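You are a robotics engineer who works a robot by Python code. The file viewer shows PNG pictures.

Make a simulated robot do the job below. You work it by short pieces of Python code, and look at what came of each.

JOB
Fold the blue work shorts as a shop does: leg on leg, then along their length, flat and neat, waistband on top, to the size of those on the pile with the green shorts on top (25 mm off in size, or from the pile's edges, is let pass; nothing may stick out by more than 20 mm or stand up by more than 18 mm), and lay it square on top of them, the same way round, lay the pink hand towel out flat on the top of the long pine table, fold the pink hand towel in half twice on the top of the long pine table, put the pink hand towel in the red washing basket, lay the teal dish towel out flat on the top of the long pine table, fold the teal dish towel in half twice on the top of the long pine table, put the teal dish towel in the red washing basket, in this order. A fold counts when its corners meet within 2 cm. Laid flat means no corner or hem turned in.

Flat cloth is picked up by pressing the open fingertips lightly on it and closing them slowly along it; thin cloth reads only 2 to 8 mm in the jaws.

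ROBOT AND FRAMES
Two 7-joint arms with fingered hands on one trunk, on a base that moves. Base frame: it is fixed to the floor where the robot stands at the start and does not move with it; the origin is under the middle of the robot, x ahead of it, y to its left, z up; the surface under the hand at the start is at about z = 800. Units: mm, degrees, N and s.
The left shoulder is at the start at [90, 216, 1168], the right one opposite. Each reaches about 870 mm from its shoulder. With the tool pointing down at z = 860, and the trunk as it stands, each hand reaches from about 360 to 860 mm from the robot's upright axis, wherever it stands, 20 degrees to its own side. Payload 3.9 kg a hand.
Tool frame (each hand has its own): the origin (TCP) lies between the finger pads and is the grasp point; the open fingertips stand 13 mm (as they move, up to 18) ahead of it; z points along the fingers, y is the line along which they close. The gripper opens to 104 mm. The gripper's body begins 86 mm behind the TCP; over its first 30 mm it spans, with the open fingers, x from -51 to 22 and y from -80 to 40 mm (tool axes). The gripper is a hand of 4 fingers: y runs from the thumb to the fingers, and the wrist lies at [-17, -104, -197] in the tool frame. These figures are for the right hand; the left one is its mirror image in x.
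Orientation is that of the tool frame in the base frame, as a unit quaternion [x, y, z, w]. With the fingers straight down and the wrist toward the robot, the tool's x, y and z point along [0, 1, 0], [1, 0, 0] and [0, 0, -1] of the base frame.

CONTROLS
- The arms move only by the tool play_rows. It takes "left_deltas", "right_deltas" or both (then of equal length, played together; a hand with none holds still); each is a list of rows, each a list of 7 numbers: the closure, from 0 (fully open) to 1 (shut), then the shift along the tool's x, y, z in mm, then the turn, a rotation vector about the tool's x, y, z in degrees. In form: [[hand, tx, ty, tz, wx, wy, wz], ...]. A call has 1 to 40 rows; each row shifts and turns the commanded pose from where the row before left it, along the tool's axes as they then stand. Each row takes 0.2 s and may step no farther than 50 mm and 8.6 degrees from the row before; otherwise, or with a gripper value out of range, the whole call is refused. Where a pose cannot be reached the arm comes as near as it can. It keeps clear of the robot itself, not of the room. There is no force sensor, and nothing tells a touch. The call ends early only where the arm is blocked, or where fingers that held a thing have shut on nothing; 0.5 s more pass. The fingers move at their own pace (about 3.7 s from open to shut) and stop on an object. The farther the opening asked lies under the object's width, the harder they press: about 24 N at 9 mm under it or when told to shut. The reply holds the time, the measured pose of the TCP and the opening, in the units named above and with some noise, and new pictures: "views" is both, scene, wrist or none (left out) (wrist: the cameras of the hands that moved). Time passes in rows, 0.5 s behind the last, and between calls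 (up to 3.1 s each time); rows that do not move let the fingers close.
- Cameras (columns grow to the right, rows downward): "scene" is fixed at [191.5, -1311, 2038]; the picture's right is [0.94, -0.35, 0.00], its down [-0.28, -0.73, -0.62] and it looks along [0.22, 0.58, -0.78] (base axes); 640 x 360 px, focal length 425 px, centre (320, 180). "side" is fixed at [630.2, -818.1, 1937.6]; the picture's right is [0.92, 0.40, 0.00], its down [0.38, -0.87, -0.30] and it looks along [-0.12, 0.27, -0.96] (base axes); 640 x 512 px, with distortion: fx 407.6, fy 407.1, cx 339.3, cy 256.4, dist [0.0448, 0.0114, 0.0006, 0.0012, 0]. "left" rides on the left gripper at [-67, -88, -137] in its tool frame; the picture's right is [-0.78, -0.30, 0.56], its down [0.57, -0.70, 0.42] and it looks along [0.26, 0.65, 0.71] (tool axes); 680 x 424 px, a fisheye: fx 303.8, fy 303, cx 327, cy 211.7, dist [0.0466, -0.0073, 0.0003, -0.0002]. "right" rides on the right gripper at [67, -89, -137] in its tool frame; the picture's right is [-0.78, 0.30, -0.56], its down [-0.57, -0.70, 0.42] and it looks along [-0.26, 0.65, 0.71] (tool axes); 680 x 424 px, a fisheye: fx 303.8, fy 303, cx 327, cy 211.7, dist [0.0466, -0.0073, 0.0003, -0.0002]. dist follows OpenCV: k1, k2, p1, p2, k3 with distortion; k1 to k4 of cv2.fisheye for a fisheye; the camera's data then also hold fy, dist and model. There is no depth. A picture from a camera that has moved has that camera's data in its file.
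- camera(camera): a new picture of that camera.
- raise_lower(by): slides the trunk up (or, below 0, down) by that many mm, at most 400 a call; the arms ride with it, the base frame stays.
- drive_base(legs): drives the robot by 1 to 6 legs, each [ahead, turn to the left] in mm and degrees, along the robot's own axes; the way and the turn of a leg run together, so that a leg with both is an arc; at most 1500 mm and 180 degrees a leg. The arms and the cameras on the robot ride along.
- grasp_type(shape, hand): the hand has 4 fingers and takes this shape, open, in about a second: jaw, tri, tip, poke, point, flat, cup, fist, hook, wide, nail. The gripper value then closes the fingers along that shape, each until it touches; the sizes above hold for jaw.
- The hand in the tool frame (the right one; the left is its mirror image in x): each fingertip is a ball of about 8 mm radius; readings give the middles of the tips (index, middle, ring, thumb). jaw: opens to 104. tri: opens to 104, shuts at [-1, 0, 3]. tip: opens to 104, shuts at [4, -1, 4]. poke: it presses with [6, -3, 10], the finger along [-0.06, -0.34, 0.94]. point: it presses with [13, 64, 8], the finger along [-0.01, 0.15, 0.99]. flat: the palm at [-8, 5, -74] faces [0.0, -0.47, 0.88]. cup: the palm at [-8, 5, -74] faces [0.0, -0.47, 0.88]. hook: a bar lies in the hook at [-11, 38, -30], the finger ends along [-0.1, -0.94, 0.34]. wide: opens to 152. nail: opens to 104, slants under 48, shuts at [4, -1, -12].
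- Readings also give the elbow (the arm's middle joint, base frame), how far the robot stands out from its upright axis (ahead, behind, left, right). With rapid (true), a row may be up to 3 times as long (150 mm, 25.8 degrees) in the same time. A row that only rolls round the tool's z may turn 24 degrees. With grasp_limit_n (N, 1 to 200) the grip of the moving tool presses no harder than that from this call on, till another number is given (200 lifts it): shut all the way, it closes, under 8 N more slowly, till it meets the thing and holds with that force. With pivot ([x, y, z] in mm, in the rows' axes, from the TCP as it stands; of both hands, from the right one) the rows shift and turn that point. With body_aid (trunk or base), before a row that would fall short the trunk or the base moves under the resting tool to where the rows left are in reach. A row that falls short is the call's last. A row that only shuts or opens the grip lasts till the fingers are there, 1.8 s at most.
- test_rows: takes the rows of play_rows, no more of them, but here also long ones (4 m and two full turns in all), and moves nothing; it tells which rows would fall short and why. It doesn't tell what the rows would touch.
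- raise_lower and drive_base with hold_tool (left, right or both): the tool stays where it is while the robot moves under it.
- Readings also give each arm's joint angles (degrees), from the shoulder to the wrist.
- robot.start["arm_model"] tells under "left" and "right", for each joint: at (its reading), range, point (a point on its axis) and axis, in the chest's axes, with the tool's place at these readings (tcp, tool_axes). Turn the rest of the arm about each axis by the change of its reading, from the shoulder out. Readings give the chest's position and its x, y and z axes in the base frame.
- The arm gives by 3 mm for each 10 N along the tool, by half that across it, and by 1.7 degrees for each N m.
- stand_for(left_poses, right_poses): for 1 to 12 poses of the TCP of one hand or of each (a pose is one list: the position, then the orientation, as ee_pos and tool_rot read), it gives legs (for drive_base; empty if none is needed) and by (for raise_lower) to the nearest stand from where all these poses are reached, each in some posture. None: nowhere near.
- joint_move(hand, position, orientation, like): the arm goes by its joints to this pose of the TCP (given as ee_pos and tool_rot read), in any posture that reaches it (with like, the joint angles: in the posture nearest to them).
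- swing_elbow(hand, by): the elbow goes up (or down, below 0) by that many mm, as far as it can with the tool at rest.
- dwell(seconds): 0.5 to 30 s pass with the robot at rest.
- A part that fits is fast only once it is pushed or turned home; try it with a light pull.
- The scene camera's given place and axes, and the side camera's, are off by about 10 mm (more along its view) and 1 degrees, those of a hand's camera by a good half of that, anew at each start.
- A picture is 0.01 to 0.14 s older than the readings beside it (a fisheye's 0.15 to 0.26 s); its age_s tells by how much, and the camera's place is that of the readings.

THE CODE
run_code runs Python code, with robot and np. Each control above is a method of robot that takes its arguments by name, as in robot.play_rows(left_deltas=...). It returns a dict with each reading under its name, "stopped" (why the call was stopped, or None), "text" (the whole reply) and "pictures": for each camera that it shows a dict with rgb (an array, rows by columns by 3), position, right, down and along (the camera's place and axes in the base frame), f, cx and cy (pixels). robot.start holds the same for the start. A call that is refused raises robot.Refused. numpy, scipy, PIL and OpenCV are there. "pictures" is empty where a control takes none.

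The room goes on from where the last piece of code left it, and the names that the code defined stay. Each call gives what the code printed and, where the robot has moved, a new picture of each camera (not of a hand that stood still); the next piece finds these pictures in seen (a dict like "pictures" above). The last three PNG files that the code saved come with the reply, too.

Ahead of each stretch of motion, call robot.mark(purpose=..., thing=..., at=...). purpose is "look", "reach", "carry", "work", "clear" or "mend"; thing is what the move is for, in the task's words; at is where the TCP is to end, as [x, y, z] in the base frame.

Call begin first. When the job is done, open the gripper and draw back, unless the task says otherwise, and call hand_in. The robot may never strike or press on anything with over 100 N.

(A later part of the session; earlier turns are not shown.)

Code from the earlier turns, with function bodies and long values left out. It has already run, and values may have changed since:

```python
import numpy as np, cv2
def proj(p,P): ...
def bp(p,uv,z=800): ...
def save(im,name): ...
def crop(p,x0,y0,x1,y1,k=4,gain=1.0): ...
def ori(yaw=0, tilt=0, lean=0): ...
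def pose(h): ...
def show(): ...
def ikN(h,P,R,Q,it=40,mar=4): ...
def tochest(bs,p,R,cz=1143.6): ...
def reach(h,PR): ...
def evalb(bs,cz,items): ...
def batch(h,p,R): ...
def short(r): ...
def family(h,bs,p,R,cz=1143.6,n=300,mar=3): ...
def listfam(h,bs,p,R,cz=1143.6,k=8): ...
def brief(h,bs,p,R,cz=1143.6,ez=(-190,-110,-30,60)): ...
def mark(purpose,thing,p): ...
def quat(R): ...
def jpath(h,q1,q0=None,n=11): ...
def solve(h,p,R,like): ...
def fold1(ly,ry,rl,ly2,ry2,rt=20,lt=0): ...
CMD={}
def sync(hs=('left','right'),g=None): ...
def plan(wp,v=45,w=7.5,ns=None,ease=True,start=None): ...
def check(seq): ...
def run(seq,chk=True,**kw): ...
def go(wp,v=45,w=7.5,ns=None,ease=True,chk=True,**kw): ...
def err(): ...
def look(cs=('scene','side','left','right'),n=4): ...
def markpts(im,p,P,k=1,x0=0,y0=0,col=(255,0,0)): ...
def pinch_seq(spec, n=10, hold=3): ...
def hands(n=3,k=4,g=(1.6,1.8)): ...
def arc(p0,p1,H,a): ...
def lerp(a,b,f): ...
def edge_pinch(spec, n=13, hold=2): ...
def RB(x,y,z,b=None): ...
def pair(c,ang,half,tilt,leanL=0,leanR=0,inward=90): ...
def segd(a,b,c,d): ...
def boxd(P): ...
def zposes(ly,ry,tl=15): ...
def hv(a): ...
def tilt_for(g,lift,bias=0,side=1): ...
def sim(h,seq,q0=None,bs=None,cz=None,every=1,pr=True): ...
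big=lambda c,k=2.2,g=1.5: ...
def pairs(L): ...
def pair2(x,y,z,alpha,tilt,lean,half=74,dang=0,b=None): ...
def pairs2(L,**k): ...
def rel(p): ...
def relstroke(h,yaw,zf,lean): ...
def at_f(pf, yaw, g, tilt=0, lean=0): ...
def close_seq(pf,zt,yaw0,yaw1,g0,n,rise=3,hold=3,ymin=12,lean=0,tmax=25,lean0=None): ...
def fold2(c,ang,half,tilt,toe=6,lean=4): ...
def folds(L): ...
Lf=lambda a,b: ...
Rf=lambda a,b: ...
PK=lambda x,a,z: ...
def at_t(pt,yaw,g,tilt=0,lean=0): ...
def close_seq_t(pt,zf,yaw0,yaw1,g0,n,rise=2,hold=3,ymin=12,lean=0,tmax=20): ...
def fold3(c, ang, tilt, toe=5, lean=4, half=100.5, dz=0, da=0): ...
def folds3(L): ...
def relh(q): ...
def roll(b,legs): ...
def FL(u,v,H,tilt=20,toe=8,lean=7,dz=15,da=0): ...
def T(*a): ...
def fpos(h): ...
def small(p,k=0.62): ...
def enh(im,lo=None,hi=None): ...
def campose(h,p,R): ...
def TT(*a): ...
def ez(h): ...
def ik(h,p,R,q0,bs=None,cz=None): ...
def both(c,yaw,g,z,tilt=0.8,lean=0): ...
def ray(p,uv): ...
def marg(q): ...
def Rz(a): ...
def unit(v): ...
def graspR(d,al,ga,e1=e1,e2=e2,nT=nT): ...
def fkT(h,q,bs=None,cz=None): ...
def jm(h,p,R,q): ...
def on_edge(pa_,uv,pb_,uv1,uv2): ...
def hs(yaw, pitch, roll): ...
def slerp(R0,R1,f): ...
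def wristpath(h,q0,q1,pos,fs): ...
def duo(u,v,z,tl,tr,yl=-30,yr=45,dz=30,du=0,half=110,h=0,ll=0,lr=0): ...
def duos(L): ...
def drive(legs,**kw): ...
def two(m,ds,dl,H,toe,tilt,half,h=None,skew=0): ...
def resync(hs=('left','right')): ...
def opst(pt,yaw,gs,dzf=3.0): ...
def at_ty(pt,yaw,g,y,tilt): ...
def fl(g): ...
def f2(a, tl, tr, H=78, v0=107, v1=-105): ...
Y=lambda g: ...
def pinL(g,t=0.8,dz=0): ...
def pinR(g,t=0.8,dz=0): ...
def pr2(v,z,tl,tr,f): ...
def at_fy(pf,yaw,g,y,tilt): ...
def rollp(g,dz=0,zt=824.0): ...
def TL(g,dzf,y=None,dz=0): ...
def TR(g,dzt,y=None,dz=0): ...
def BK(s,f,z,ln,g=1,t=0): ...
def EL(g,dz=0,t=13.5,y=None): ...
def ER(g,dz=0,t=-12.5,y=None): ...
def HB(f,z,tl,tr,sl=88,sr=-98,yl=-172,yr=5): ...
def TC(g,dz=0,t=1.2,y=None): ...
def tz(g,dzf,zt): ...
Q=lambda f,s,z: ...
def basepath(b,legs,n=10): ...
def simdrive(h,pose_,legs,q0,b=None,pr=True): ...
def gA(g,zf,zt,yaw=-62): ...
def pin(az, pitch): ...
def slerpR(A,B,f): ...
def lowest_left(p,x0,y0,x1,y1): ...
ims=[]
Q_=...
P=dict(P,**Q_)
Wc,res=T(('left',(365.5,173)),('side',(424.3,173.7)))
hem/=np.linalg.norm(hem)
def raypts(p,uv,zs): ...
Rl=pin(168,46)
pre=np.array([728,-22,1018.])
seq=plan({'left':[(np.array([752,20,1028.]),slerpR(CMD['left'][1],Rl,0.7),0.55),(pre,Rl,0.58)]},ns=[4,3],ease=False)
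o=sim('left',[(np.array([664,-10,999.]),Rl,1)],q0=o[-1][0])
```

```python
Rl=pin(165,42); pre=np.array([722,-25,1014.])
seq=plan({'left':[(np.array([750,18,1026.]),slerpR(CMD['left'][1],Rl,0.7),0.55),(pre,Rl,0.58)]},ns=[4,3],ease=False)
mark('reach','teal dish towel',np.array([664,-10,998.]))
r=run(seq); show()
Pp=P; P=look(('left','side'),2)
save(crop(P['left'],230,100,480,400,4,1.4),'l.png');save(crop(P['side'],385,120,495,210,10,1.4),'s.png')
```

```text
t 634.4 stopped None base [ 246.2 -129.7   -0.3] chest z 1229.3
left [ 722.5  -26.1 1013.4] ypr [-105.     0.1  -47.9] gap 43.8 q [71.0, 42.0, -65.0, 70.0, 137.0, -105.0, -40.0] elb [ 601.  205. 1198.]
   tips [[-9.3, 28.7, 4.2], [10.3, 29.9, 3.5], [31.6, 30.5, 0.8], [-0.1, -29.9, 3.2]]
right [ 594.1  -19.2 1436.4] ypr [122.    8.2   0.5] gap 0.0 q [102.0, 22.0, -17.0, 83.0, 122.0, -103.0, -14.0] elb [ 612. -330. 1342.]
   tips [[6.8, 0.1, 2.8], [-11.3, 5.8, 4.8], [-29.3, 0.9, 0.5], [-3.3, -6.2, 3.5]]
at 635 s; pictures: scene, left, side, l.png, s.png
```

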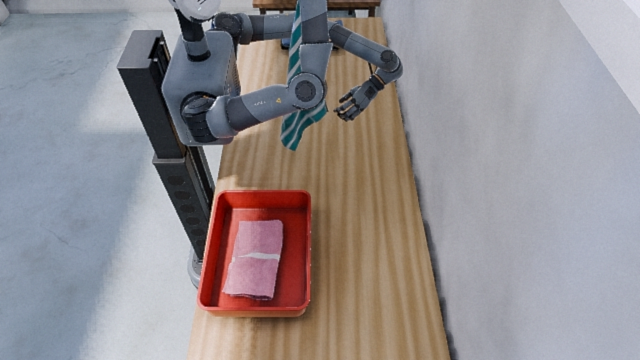

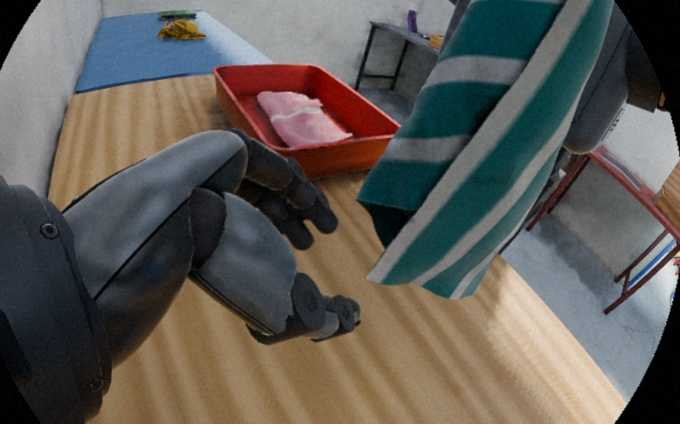

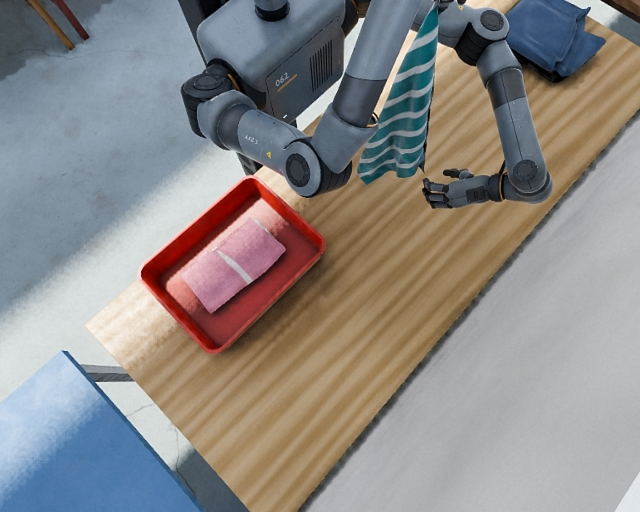

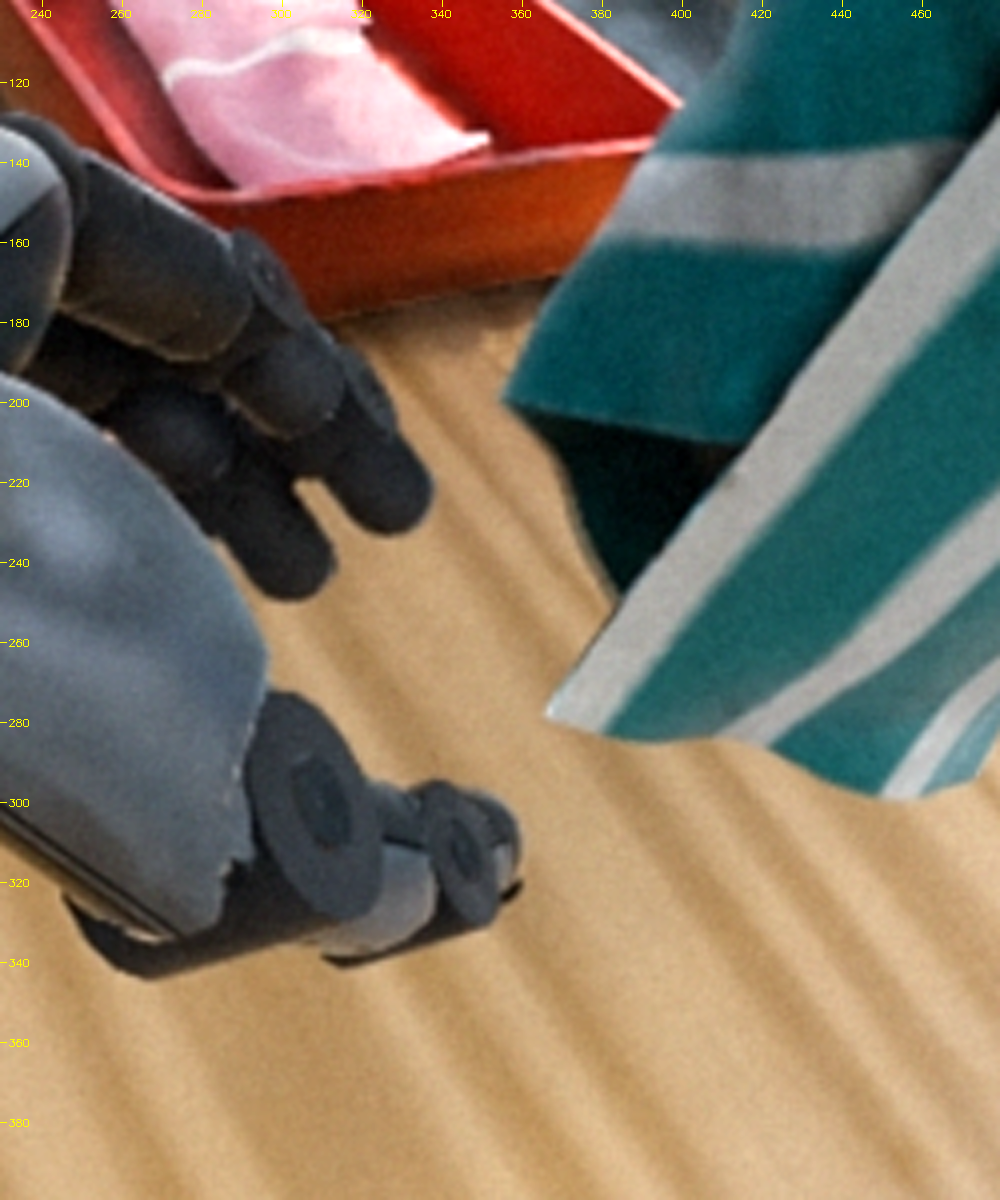

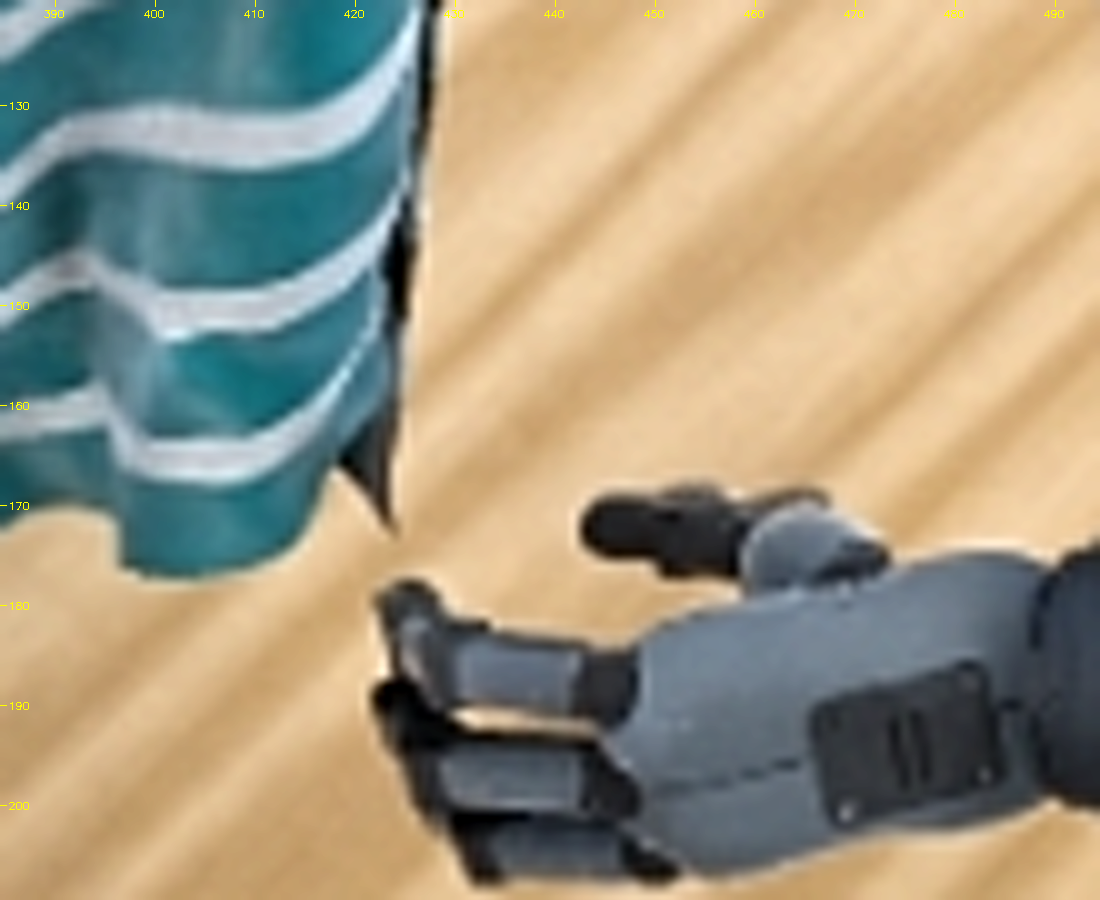

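```python
print('W',TT((P['left'],(366,278.5)),(Pp['left'],(365.5,173))),TT((P['left'],(366,278.5)),(P['side'],(424.2,173.5))))
print('w2',TT((P['left'],(381,283)),(Pp['left'],(376.5,178.5))))
print('s2',TT((P['left'],(408.5,284)),(Pp['left'],(400.5,185))))
print('s3',TT((P['left'],(450,299)),(Pp['left'],(435,203))))
print('lobe',TT((P['left'],(355,199.5)),(Pp['left'],(360.5,122))))
print('thumb chk',proj(P['side'],np.array([pose('left')[0]+pose('left')[1]@[-0.1,-29.9,3.2],pose('left')[0]+pose('left')[1]@[-9.3,28.7,4.2]])).round(1))
```

```text
W (array([685.2, -17.4, 985.2]), array([0.2, 0.2])) (array([683.5, -17.9, 983.8]), array([0.5, 0.5]))
w2 (array([674.6, -10.8, 981.3]), array([0.4, 0.4]))
s2 (array([648.5,  -2.5, 974. ]), array([0.2, 0.2]))
s3 (array([616.8,  24.6, 965.5]), array([0.4, 0.4]))
lobe (array([ 679.3,  -57.7, 1022.9]), array([0.3, 0.3]))
thumb chk [[445.2 173.4]
 [425.4 181.4]]
at 635 s; pictures: none, as the robot has not moved
```

```python
tg=np.array([665,-6,997.])
seq=plan({'left':[(np.array([698,-15,996.]),Rl,0.66),(tg,Rl,0.68)]},ns=[3,4],ease=False)
r=run(seq); show()
Pp=P; P=look(('left','side'),1)
save(crop(P['left'],230,100,480,400,4,1.4),'l.png');save(crop(P['side'],385,120,495,210,10,1.4),'s.png')
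```

```text
t 636.9 stopped None base [ 246.2 -129.7   -0.3] chest z 1229.1
left [665.3  -6.1 996.4] ypr [-105.     0.1  -48.2] gap 34.5 q [66.0, 53.0, -66.0, 88.0, 139.0, -98.0, -39.0] elb [ 570.  258. 1197.]
   tips [[-8.7, 24.1, 3.8], [11.3, 25.0, 3.9], [31.5, 25.2, 1.3], [-0.3, -25.0, 3.1]]
right [ 593.7  -18.5 1436.4] ypr [122.    8.1   0.5] gap 0.0 q [102.0, 22.0, -17.0, 83.0, 122.0, -103.0, -14.0] elb [ 612. -330. 1341.]
   tips [[6.8, 0.1, 2.8], [-11.3, 5.8, 4.8], [-29.3, 0.9, 0.5], [-3.3, -6.2, 3.5]]
at 638 s; pictures: scene, left, side, l.png, s.png
```

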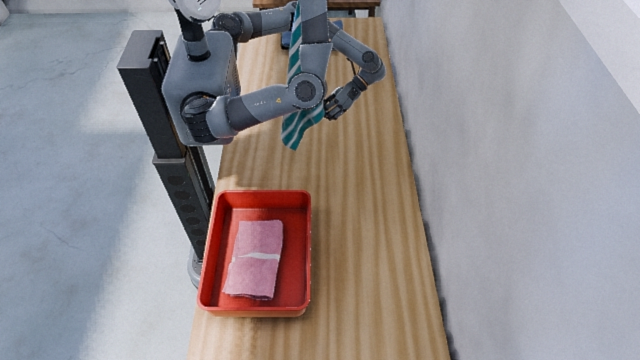

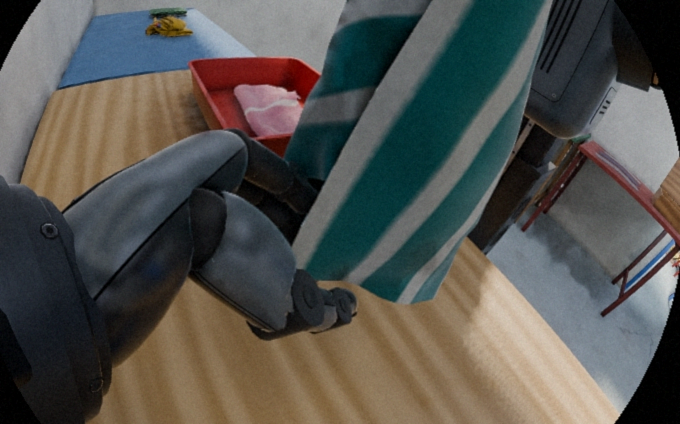

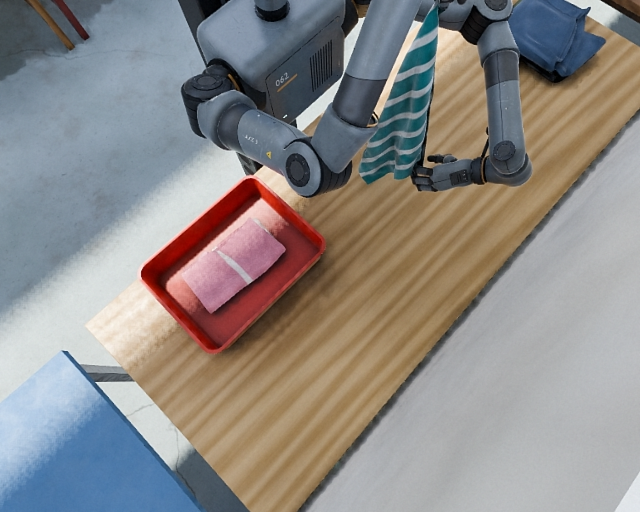

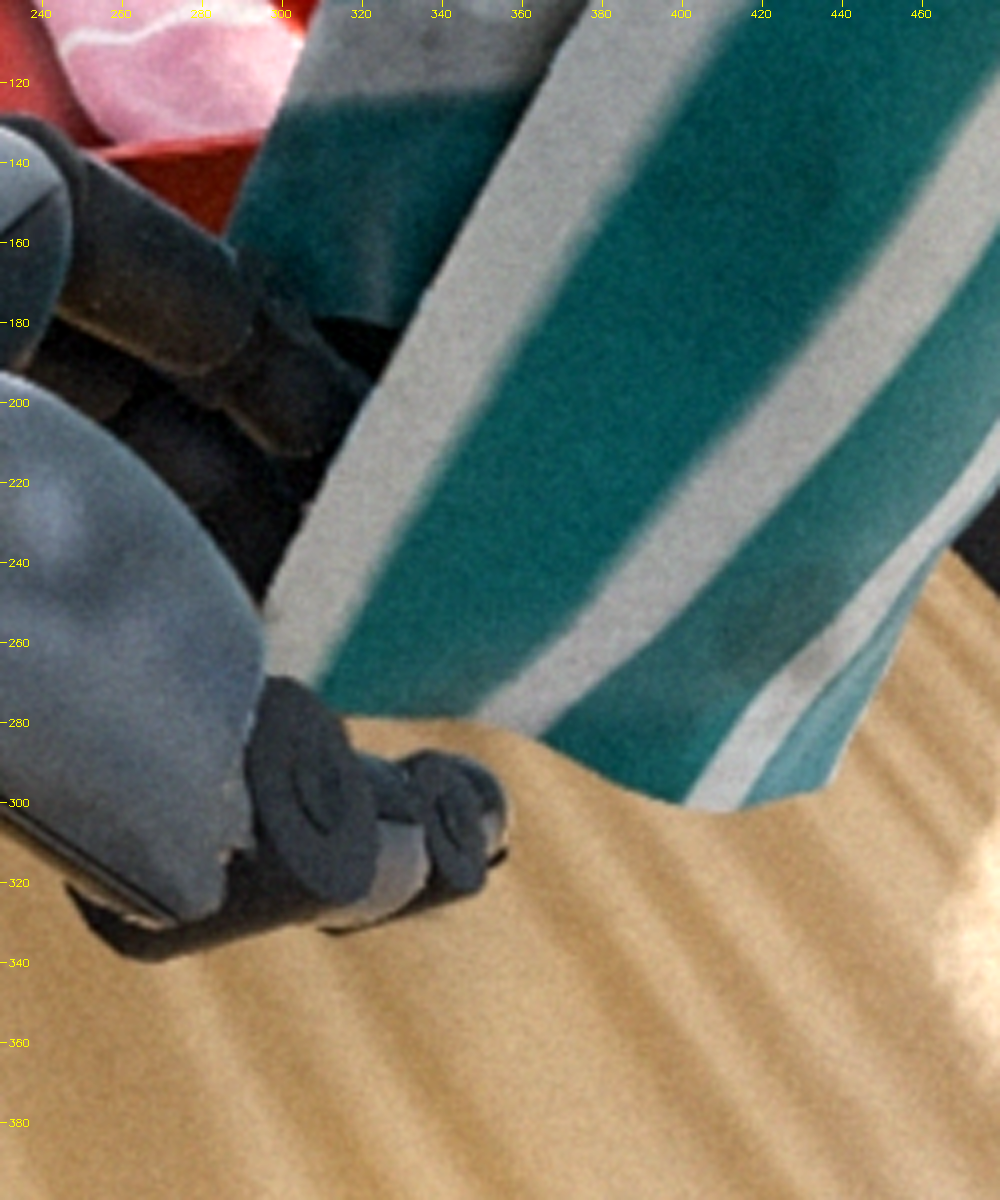

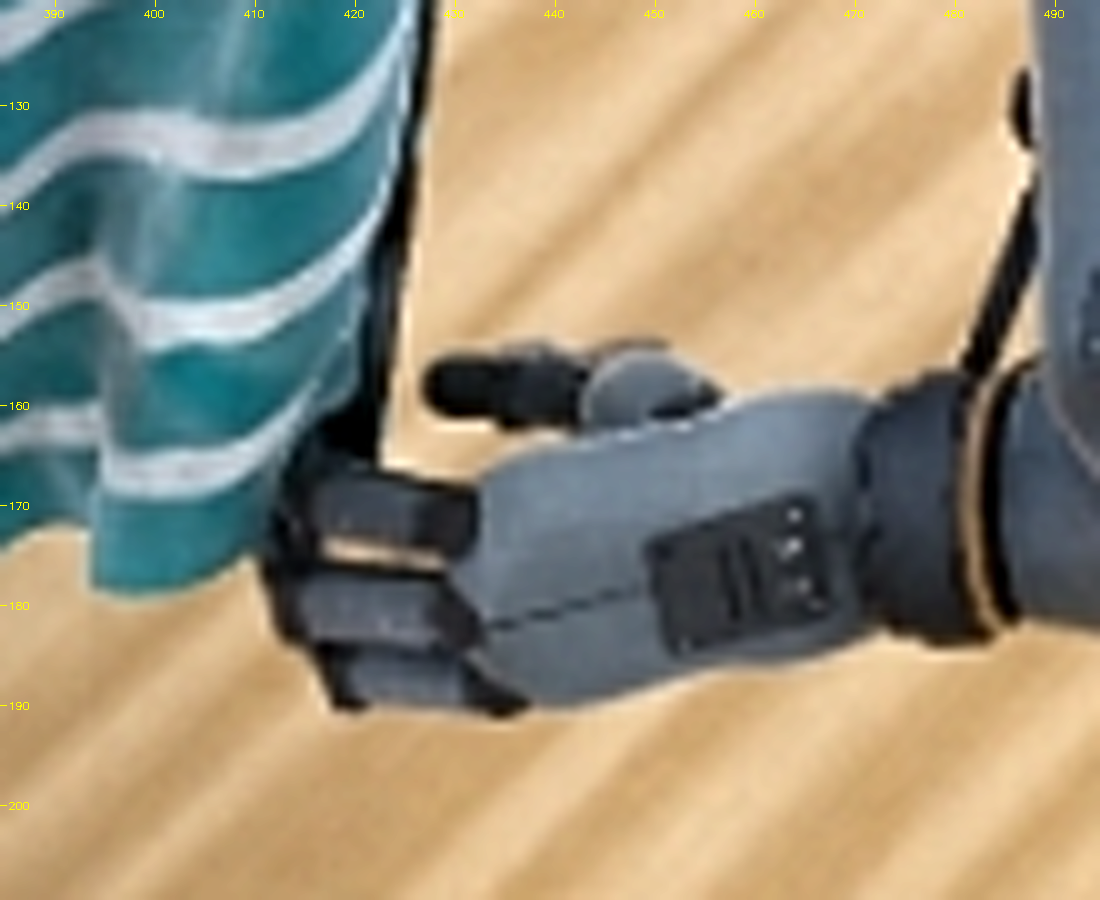

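```python
tg=np.array([665,-9,1001.])
seq=plan({'left':[(tg,Rl,0.8),(tg,Rl,1.0),(tg,Rl,1.0)]},ns=[2,3,2],ease=False)
r=run(seq,grasp_limit_n=15); show()
Pp=P; P=look(('left',),1)
save(crop(P['left'],230,100,480,400,4,1.4),'l.png')
```

```text
t 641.0 stopped None base [ 246.2 -129.7   -0.3] chest z 1229.0
left [ 666.    -9.4 1000.8] ypr [-105.     0.1  -48.2] gap 3.2 q [66.0, 52.0, -66.0, 88.0, 139.0, -98.0, -38.0] elb [ 572.  257. 1198.]
   tips [[-6.8, 7.7, 1.4], [11.4, 3.0, 3.7], [30.2, 1.9, 0.1], [-1.2, -7.1, 0.3]]
right [ 593.9  -18.7 1436.4] ypr [122.    8.1   0.5] gap 0.0 q [102.0, 22.0, -17.0, 83.0, 122.0, -103.0, -14.0] elb [ 612. -330. 1341.]
   tips [[6.8, 0.1, 2.8], [-11.3, 5.8, 4.8], [-29.3, 0.9, 0.5], [-3.3, -6.2, 3.5]]
at 642 s; pictures: scene, left, side, l.png
```

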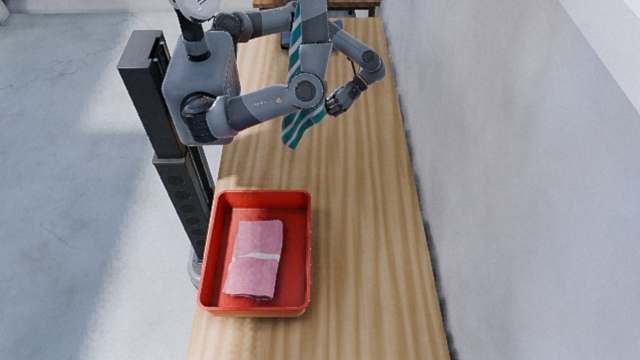

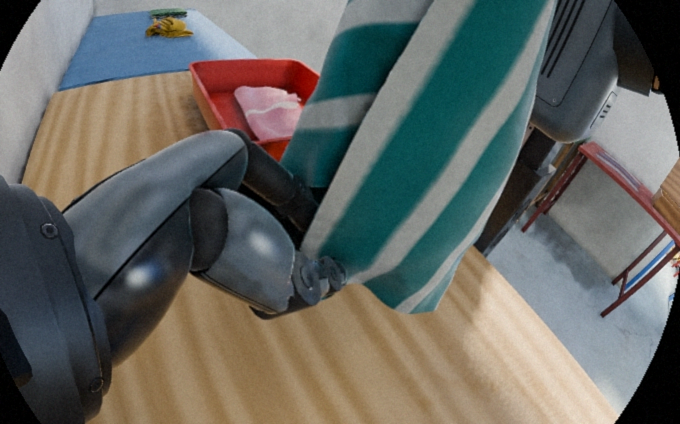

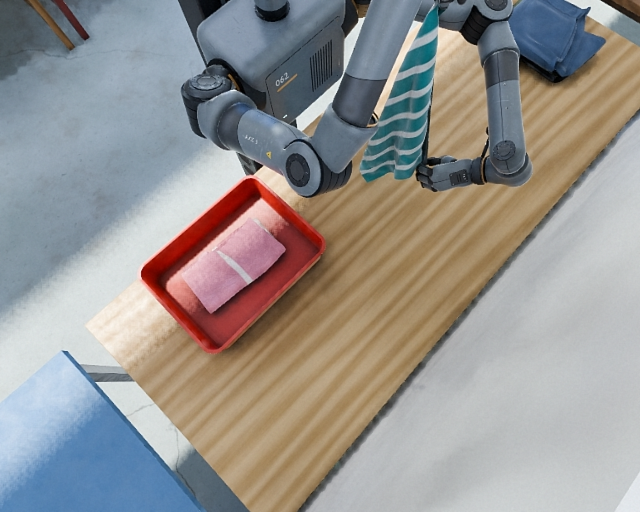

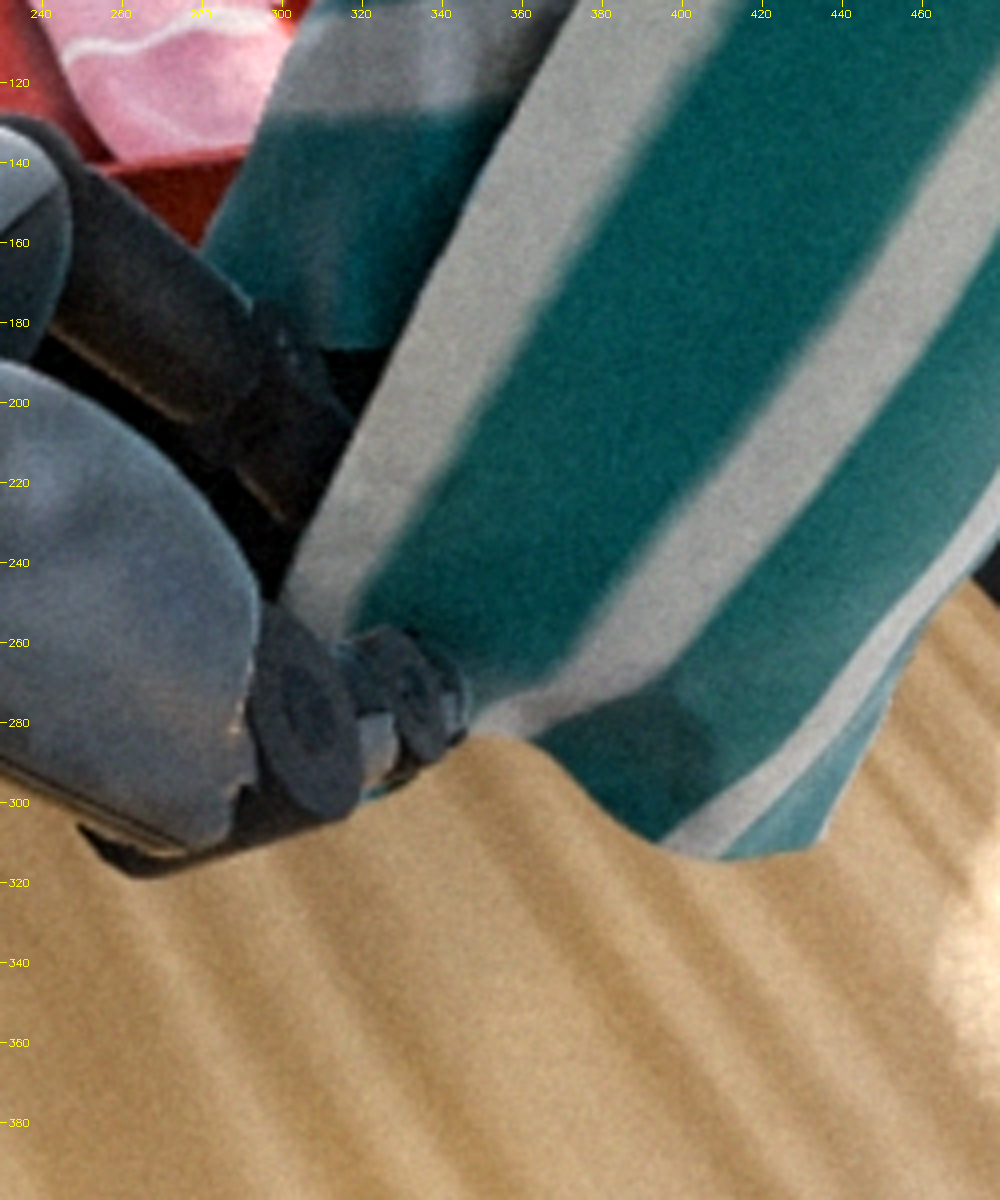

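```python
pr0,Rr0,_=CMD['right']; pl0,Rl0,_=CMD['left']
d0=pl0-pr0; r0=np.linalg.norm(d0); th0=np.degrees(np.arccos(-d0[2]/r0)); az0=np.degrees(np.arctan2(d0[1],d0[0])); print(r0,th0,az0)
N=30; sr=[];sl=[]
pre_=np.array([870,-155,1265.])
ss=lambda x:np.clip(x,0,1)**2*(3-2*np.clip(x,0,1))
for i in range(1,N+1):
    f=i/N; e=0.5*f+0.5*ss(f)
    p=pr0+(pre_-pr0)*np.array([e,e,ss((f-0.35)/0.65)])
    th=lerp(th0,90,ss(f)*0.7+0.3*f); az=lerp(az0,90,ss(min(1,f*1.7))); rr=lerp(r0,418,min(1,3*f))
    d=rr*np.array([np.sin(np.radians(th))*np.cos(np.radians(az)),np.sin(np.radians(th))*np.sin(np.radians(az)),-np.cos(np.radians(th))])
    sr.append((p,ori(lerp(122,0,e),lerp(8,25,e),0),1))
    sl.append((p+d,slerpR(Rl0,ori(0,25,0),e),1))
seq={'right':sr,'left':sl}
o=sim('right',sr,every=4); o=sim('left',sl,every=3); print(check(seq))
```

```text
440.5700852304886 9.907334341429932 8.343891584033095
0 [ 595.  -22. 1435.] e 0.0 [101, 22, -18, 85, 121, -102, -13] el [ 612. -339. 1339.] wr [ 675. -129. 1614.] box 406.0
4 [ 624.  -36. 1435.] e 0.0 [99, 28, -19, 89, 116, -98, -6] el [ 614. -368. 1332.] wr [ 681. -162. 1610.] box 408.0
8 [ 662.  -55. 1435.] e 0.0 [96, 34, -20, 94, 109, -93, 3] el [ 610. -403. 1326.] wr [ 680. -199. 1605.] box 404.0
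12 [ 707.  -76. 1427.] e 0.0 [92, 41, -23, 101, 98, -88, 15] el [ 602. -439. 1318.] wr [ 673. -226. 1590.] box 389.0
16 [ 753.  -99. 1391.] e 0.0 [87, 48, -29, 110, 83, -82, 31] el [ 592. -474. 1298.] wr [ 665. -233. 1546.] box 356.0
20 [ 798. -120. 1340.] e 0.0 [82, 51, -37, 117, 65, -81, 48] el [ 585. -494. 1278.] wr [ 664. -222. 1487.] box 324.0
24 [ 836. -139. 1293.] e 0.0 [79, 51, -46, 119, 47, -85, 63] el [ 586. -493. 1262.] wr [ 673. -199. 1433.] box 312.0
28 [ 865. -153. 1266.] e 0.0 [80, 48, -53, 115, 37, -90, 72] el [ 593. -481. 1256.] wr [ 689. -176. 1401.] box 319.0
29 [ 870. -155. 1265.] e 0.0 [80, 48, -54, 114, 36, -91, 74] el [ 595. -477. 1256.] wr [ 692. -172. 1399.] box 322.0
0 [ 677.   -9. 1005.] e 0.0 [67, 53, -65, 87, 138, -97, -38] el [ 572.  255. 1202.] wr [ 851.   57. 1127.] box 479.0
3 [ 727.    6. 1020.] e 0.0 [69, 54, -64, 80, 137, -97, -38] el [ 574.  254. 1214.] wr [ 881.   92. 1156.] box 513.0
6 [ 776.   55. 1045.] e 0.0 [71, 58, -62, 73, 135, -96, -38] el [ 565.  268. 1232.] wr [ 899.  163. 1197.] box 548.0
9 [ 794.  129. 1082.] e 0.0 [71, 70, -60, 76, 135, -92, -37] el [ 526.  309. 1258.] wr [ 873.  254. 1249.] box 560.0
12 [ 775.  199. 1121.] e 0.0 [67, 88, -57, 87, 138, -83, -36] el [ 453.  351. 1290.] wr [ 803.  332. 1298.] box 544.0
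15 [ 753.  243. 1154.] e 0.0 [64, 105, -55, 98, 141, -71, -33] el [ 376.  365. 1325.] wr [ 727.  371. 1334.] box 514.0
18 [ 776.  266. 1184.] e 0.0 [64, 111, -54, 102, 138, -60, -25] el [ 348.  363. 1339.] wr [ 698.  378. 1361.] box 501.0
21 [ 808.  276. 1210.] e 0.0 [64, 113, -53, 106, 126, -48, -11] el [ 338.  361. 1344.] wr [ 688.  363. 1378.] box 483.0
24 [ 836.  275. 1233.] e 0.0 [63, 114, -52, 112, 107, -39, 11] el [ 336.  361. 1345.] wr [ 685.  333. 1388.] box 460.0
27 [ 859.  268. 1253.] e 0.0 [61, 112, -50, 115, 84, -37, 34] el [ 346.  362. 1341.] wr [ 689.  299. 1394.] box 439.0
29 [ 870.  263. 1265.] e 0.0 [61, 110, -50, 116, 73, -40, 44] el [ 355.  363. 1336.] wr [ 692.  280. 1399.] box 429.0
None
at 642 s; pictures: scene, side
```

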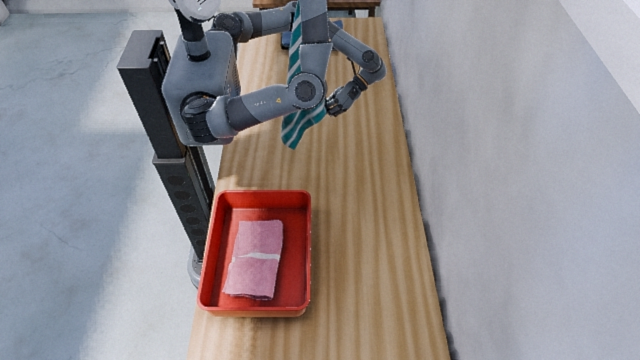

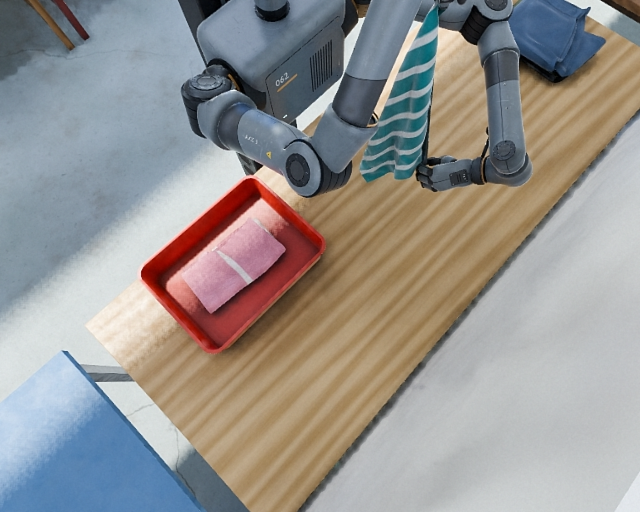

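```python
mark('work','teal dish towel',sr[-1][0])
r=run(seq); show()
Pp=P; P=look(('left','right','side','scene'),1)
save(np.hstack([big('left',1.2,1.4),big('right',1.2,1.4)]),'l.png');save(crop(P['side'],380,0,640,280,4,1.4),'s.png');save(crop(P['scene'],290,0,450,170,6,1.3),'c.png')
```

```text
t 648.1 stopped None base [ 246.2 -129.7   -0.3] chest z 1229.8
left [ 872.1  262.2 1264.8] ypr [-0.1 25.1 -0.3] gap 3.2 q [58.0, 109.0, -47.0, 116.0, 73.0, -40.0, 45.0] elb [ 358.  366. 1334.]
   tips [[-6.8, 7.7, 1.4], [11.4, 3.0, 3.7], [30.2, 1.9, 0.1], [-1.2, -6.5, 1.1]]
right [ 872.1 -153.8 1265.6] ypr [ 0.1 24.9 -0. ] gap 0.0 q [80.0, 48.0, -53.0, 114.0, 36.0, -91.0, 73.0] elb [ 596. -474. 1255.]
   tips [[7.1, 3.1, 3.9], [-11.2, 2.2, 3.9], [-29.3, 0.9, 0.5], [-0.9, -5.6, 3.2]]
at 650 s; pictures: scene, right, left, side, l.png, s.png, c.png
```

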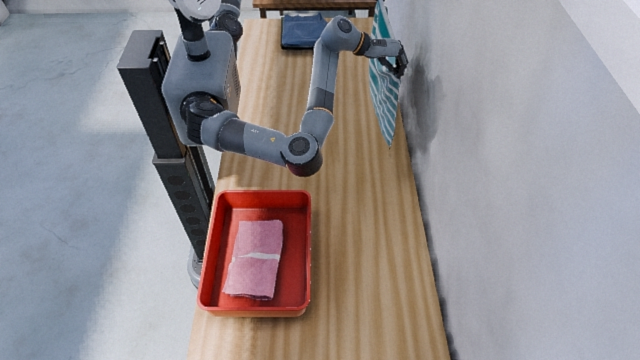

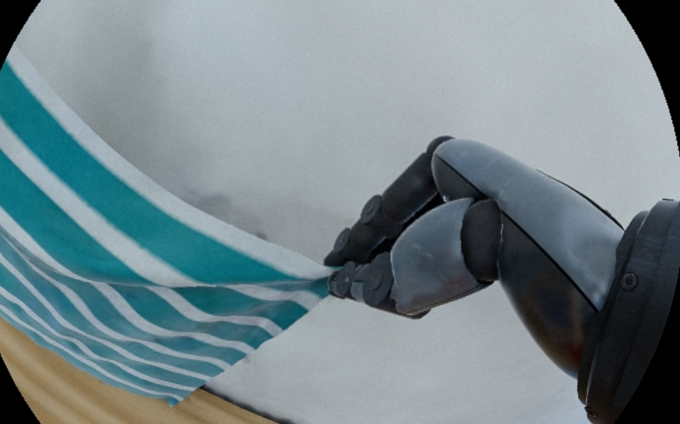

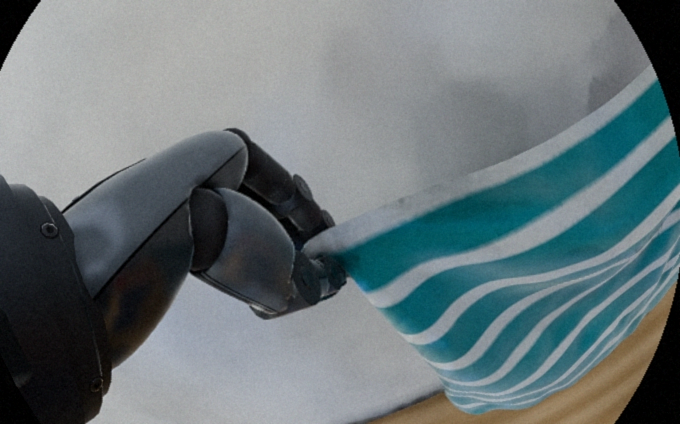

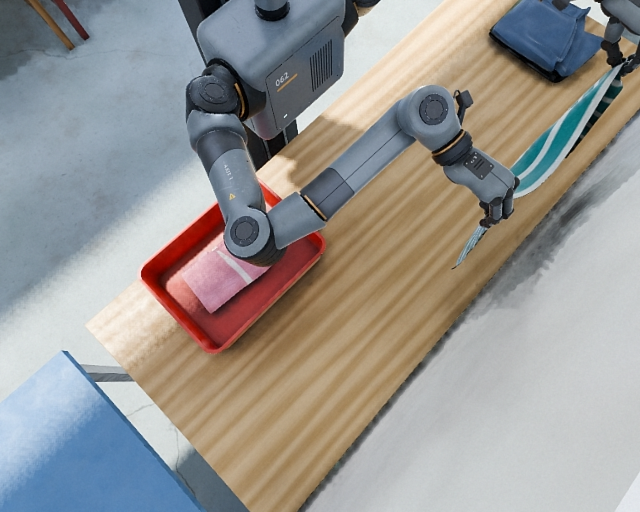

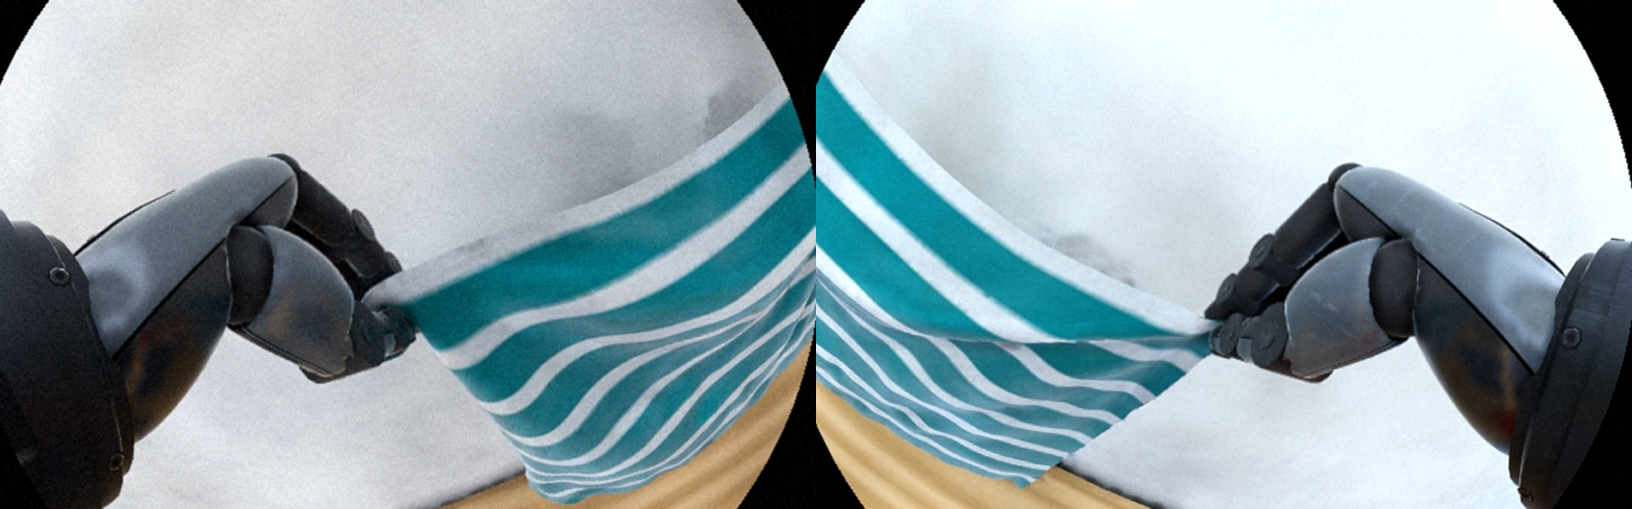

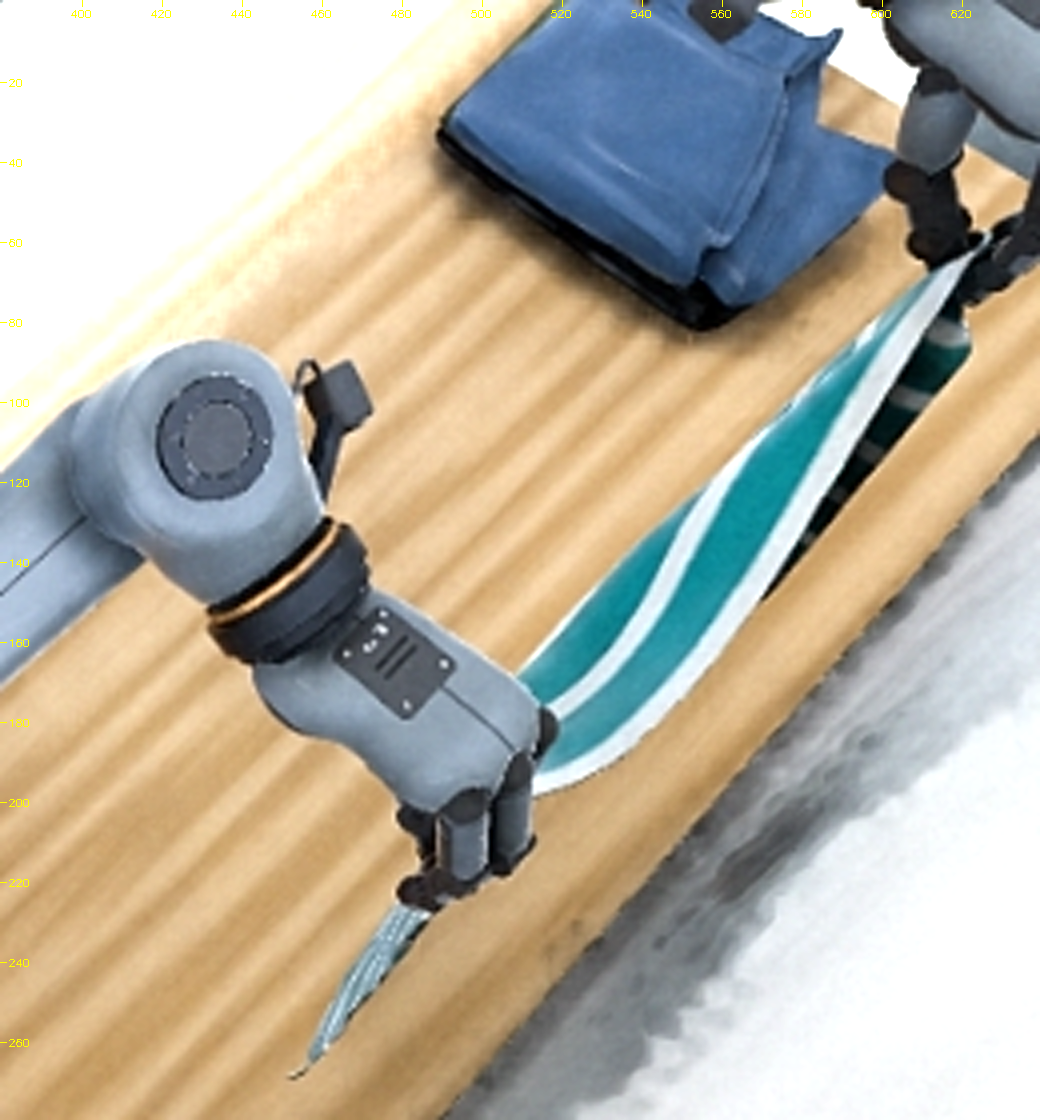

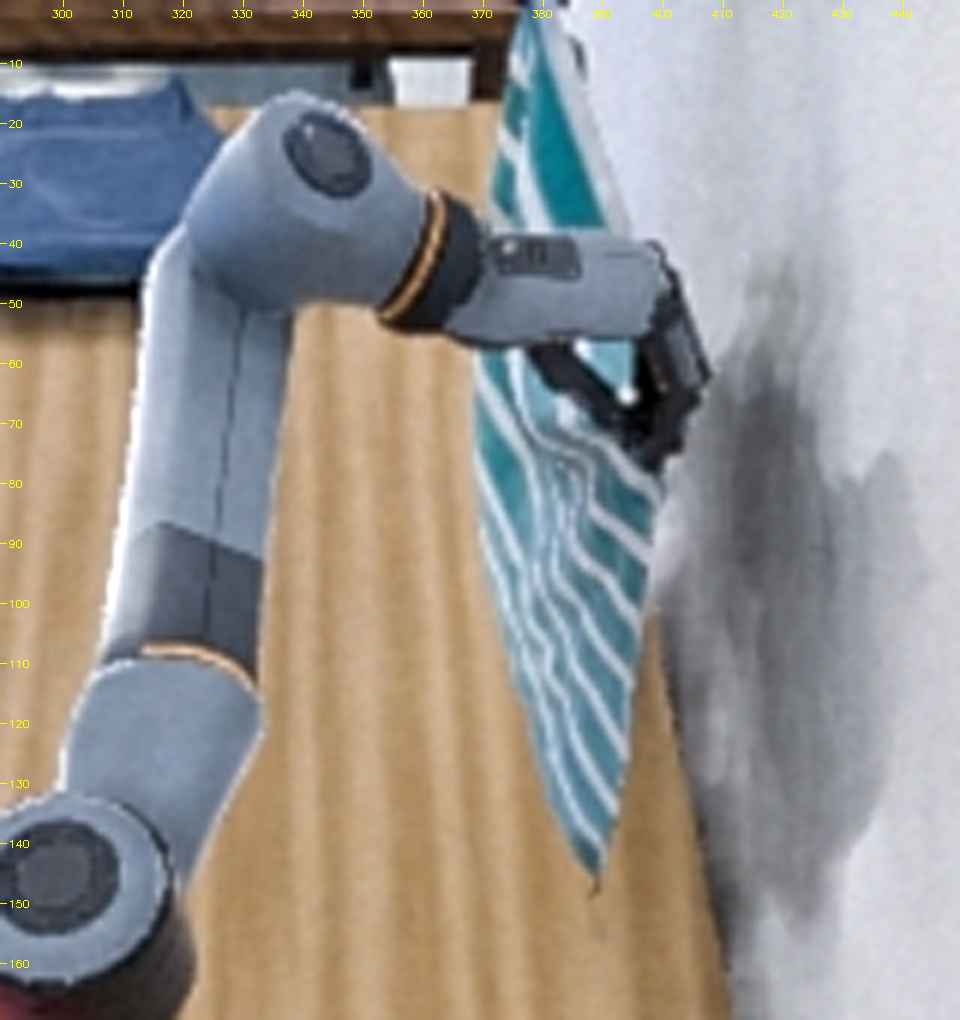

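```python
print(T(('side',(452.5,269)),('scene',(388.5,148)),('right',(170,406))))
print(T(('side',(457,265)),('scene',(389,146)),('right',(175,406))))
save(crop(P['right'],110,340,250,424,8,1.7),'r.png'); save(crop(P['left'],420,340,560,424,8,1.7),'l.png')
```

```text
(array([ 897., -146.,  916.]), array([4.3, 1.9, 4.2]))
(array([ 896., -145.,  932.]), array([10.2,  2.8,  8.2]))
at 650 s; pictures: r.png, l.png
```

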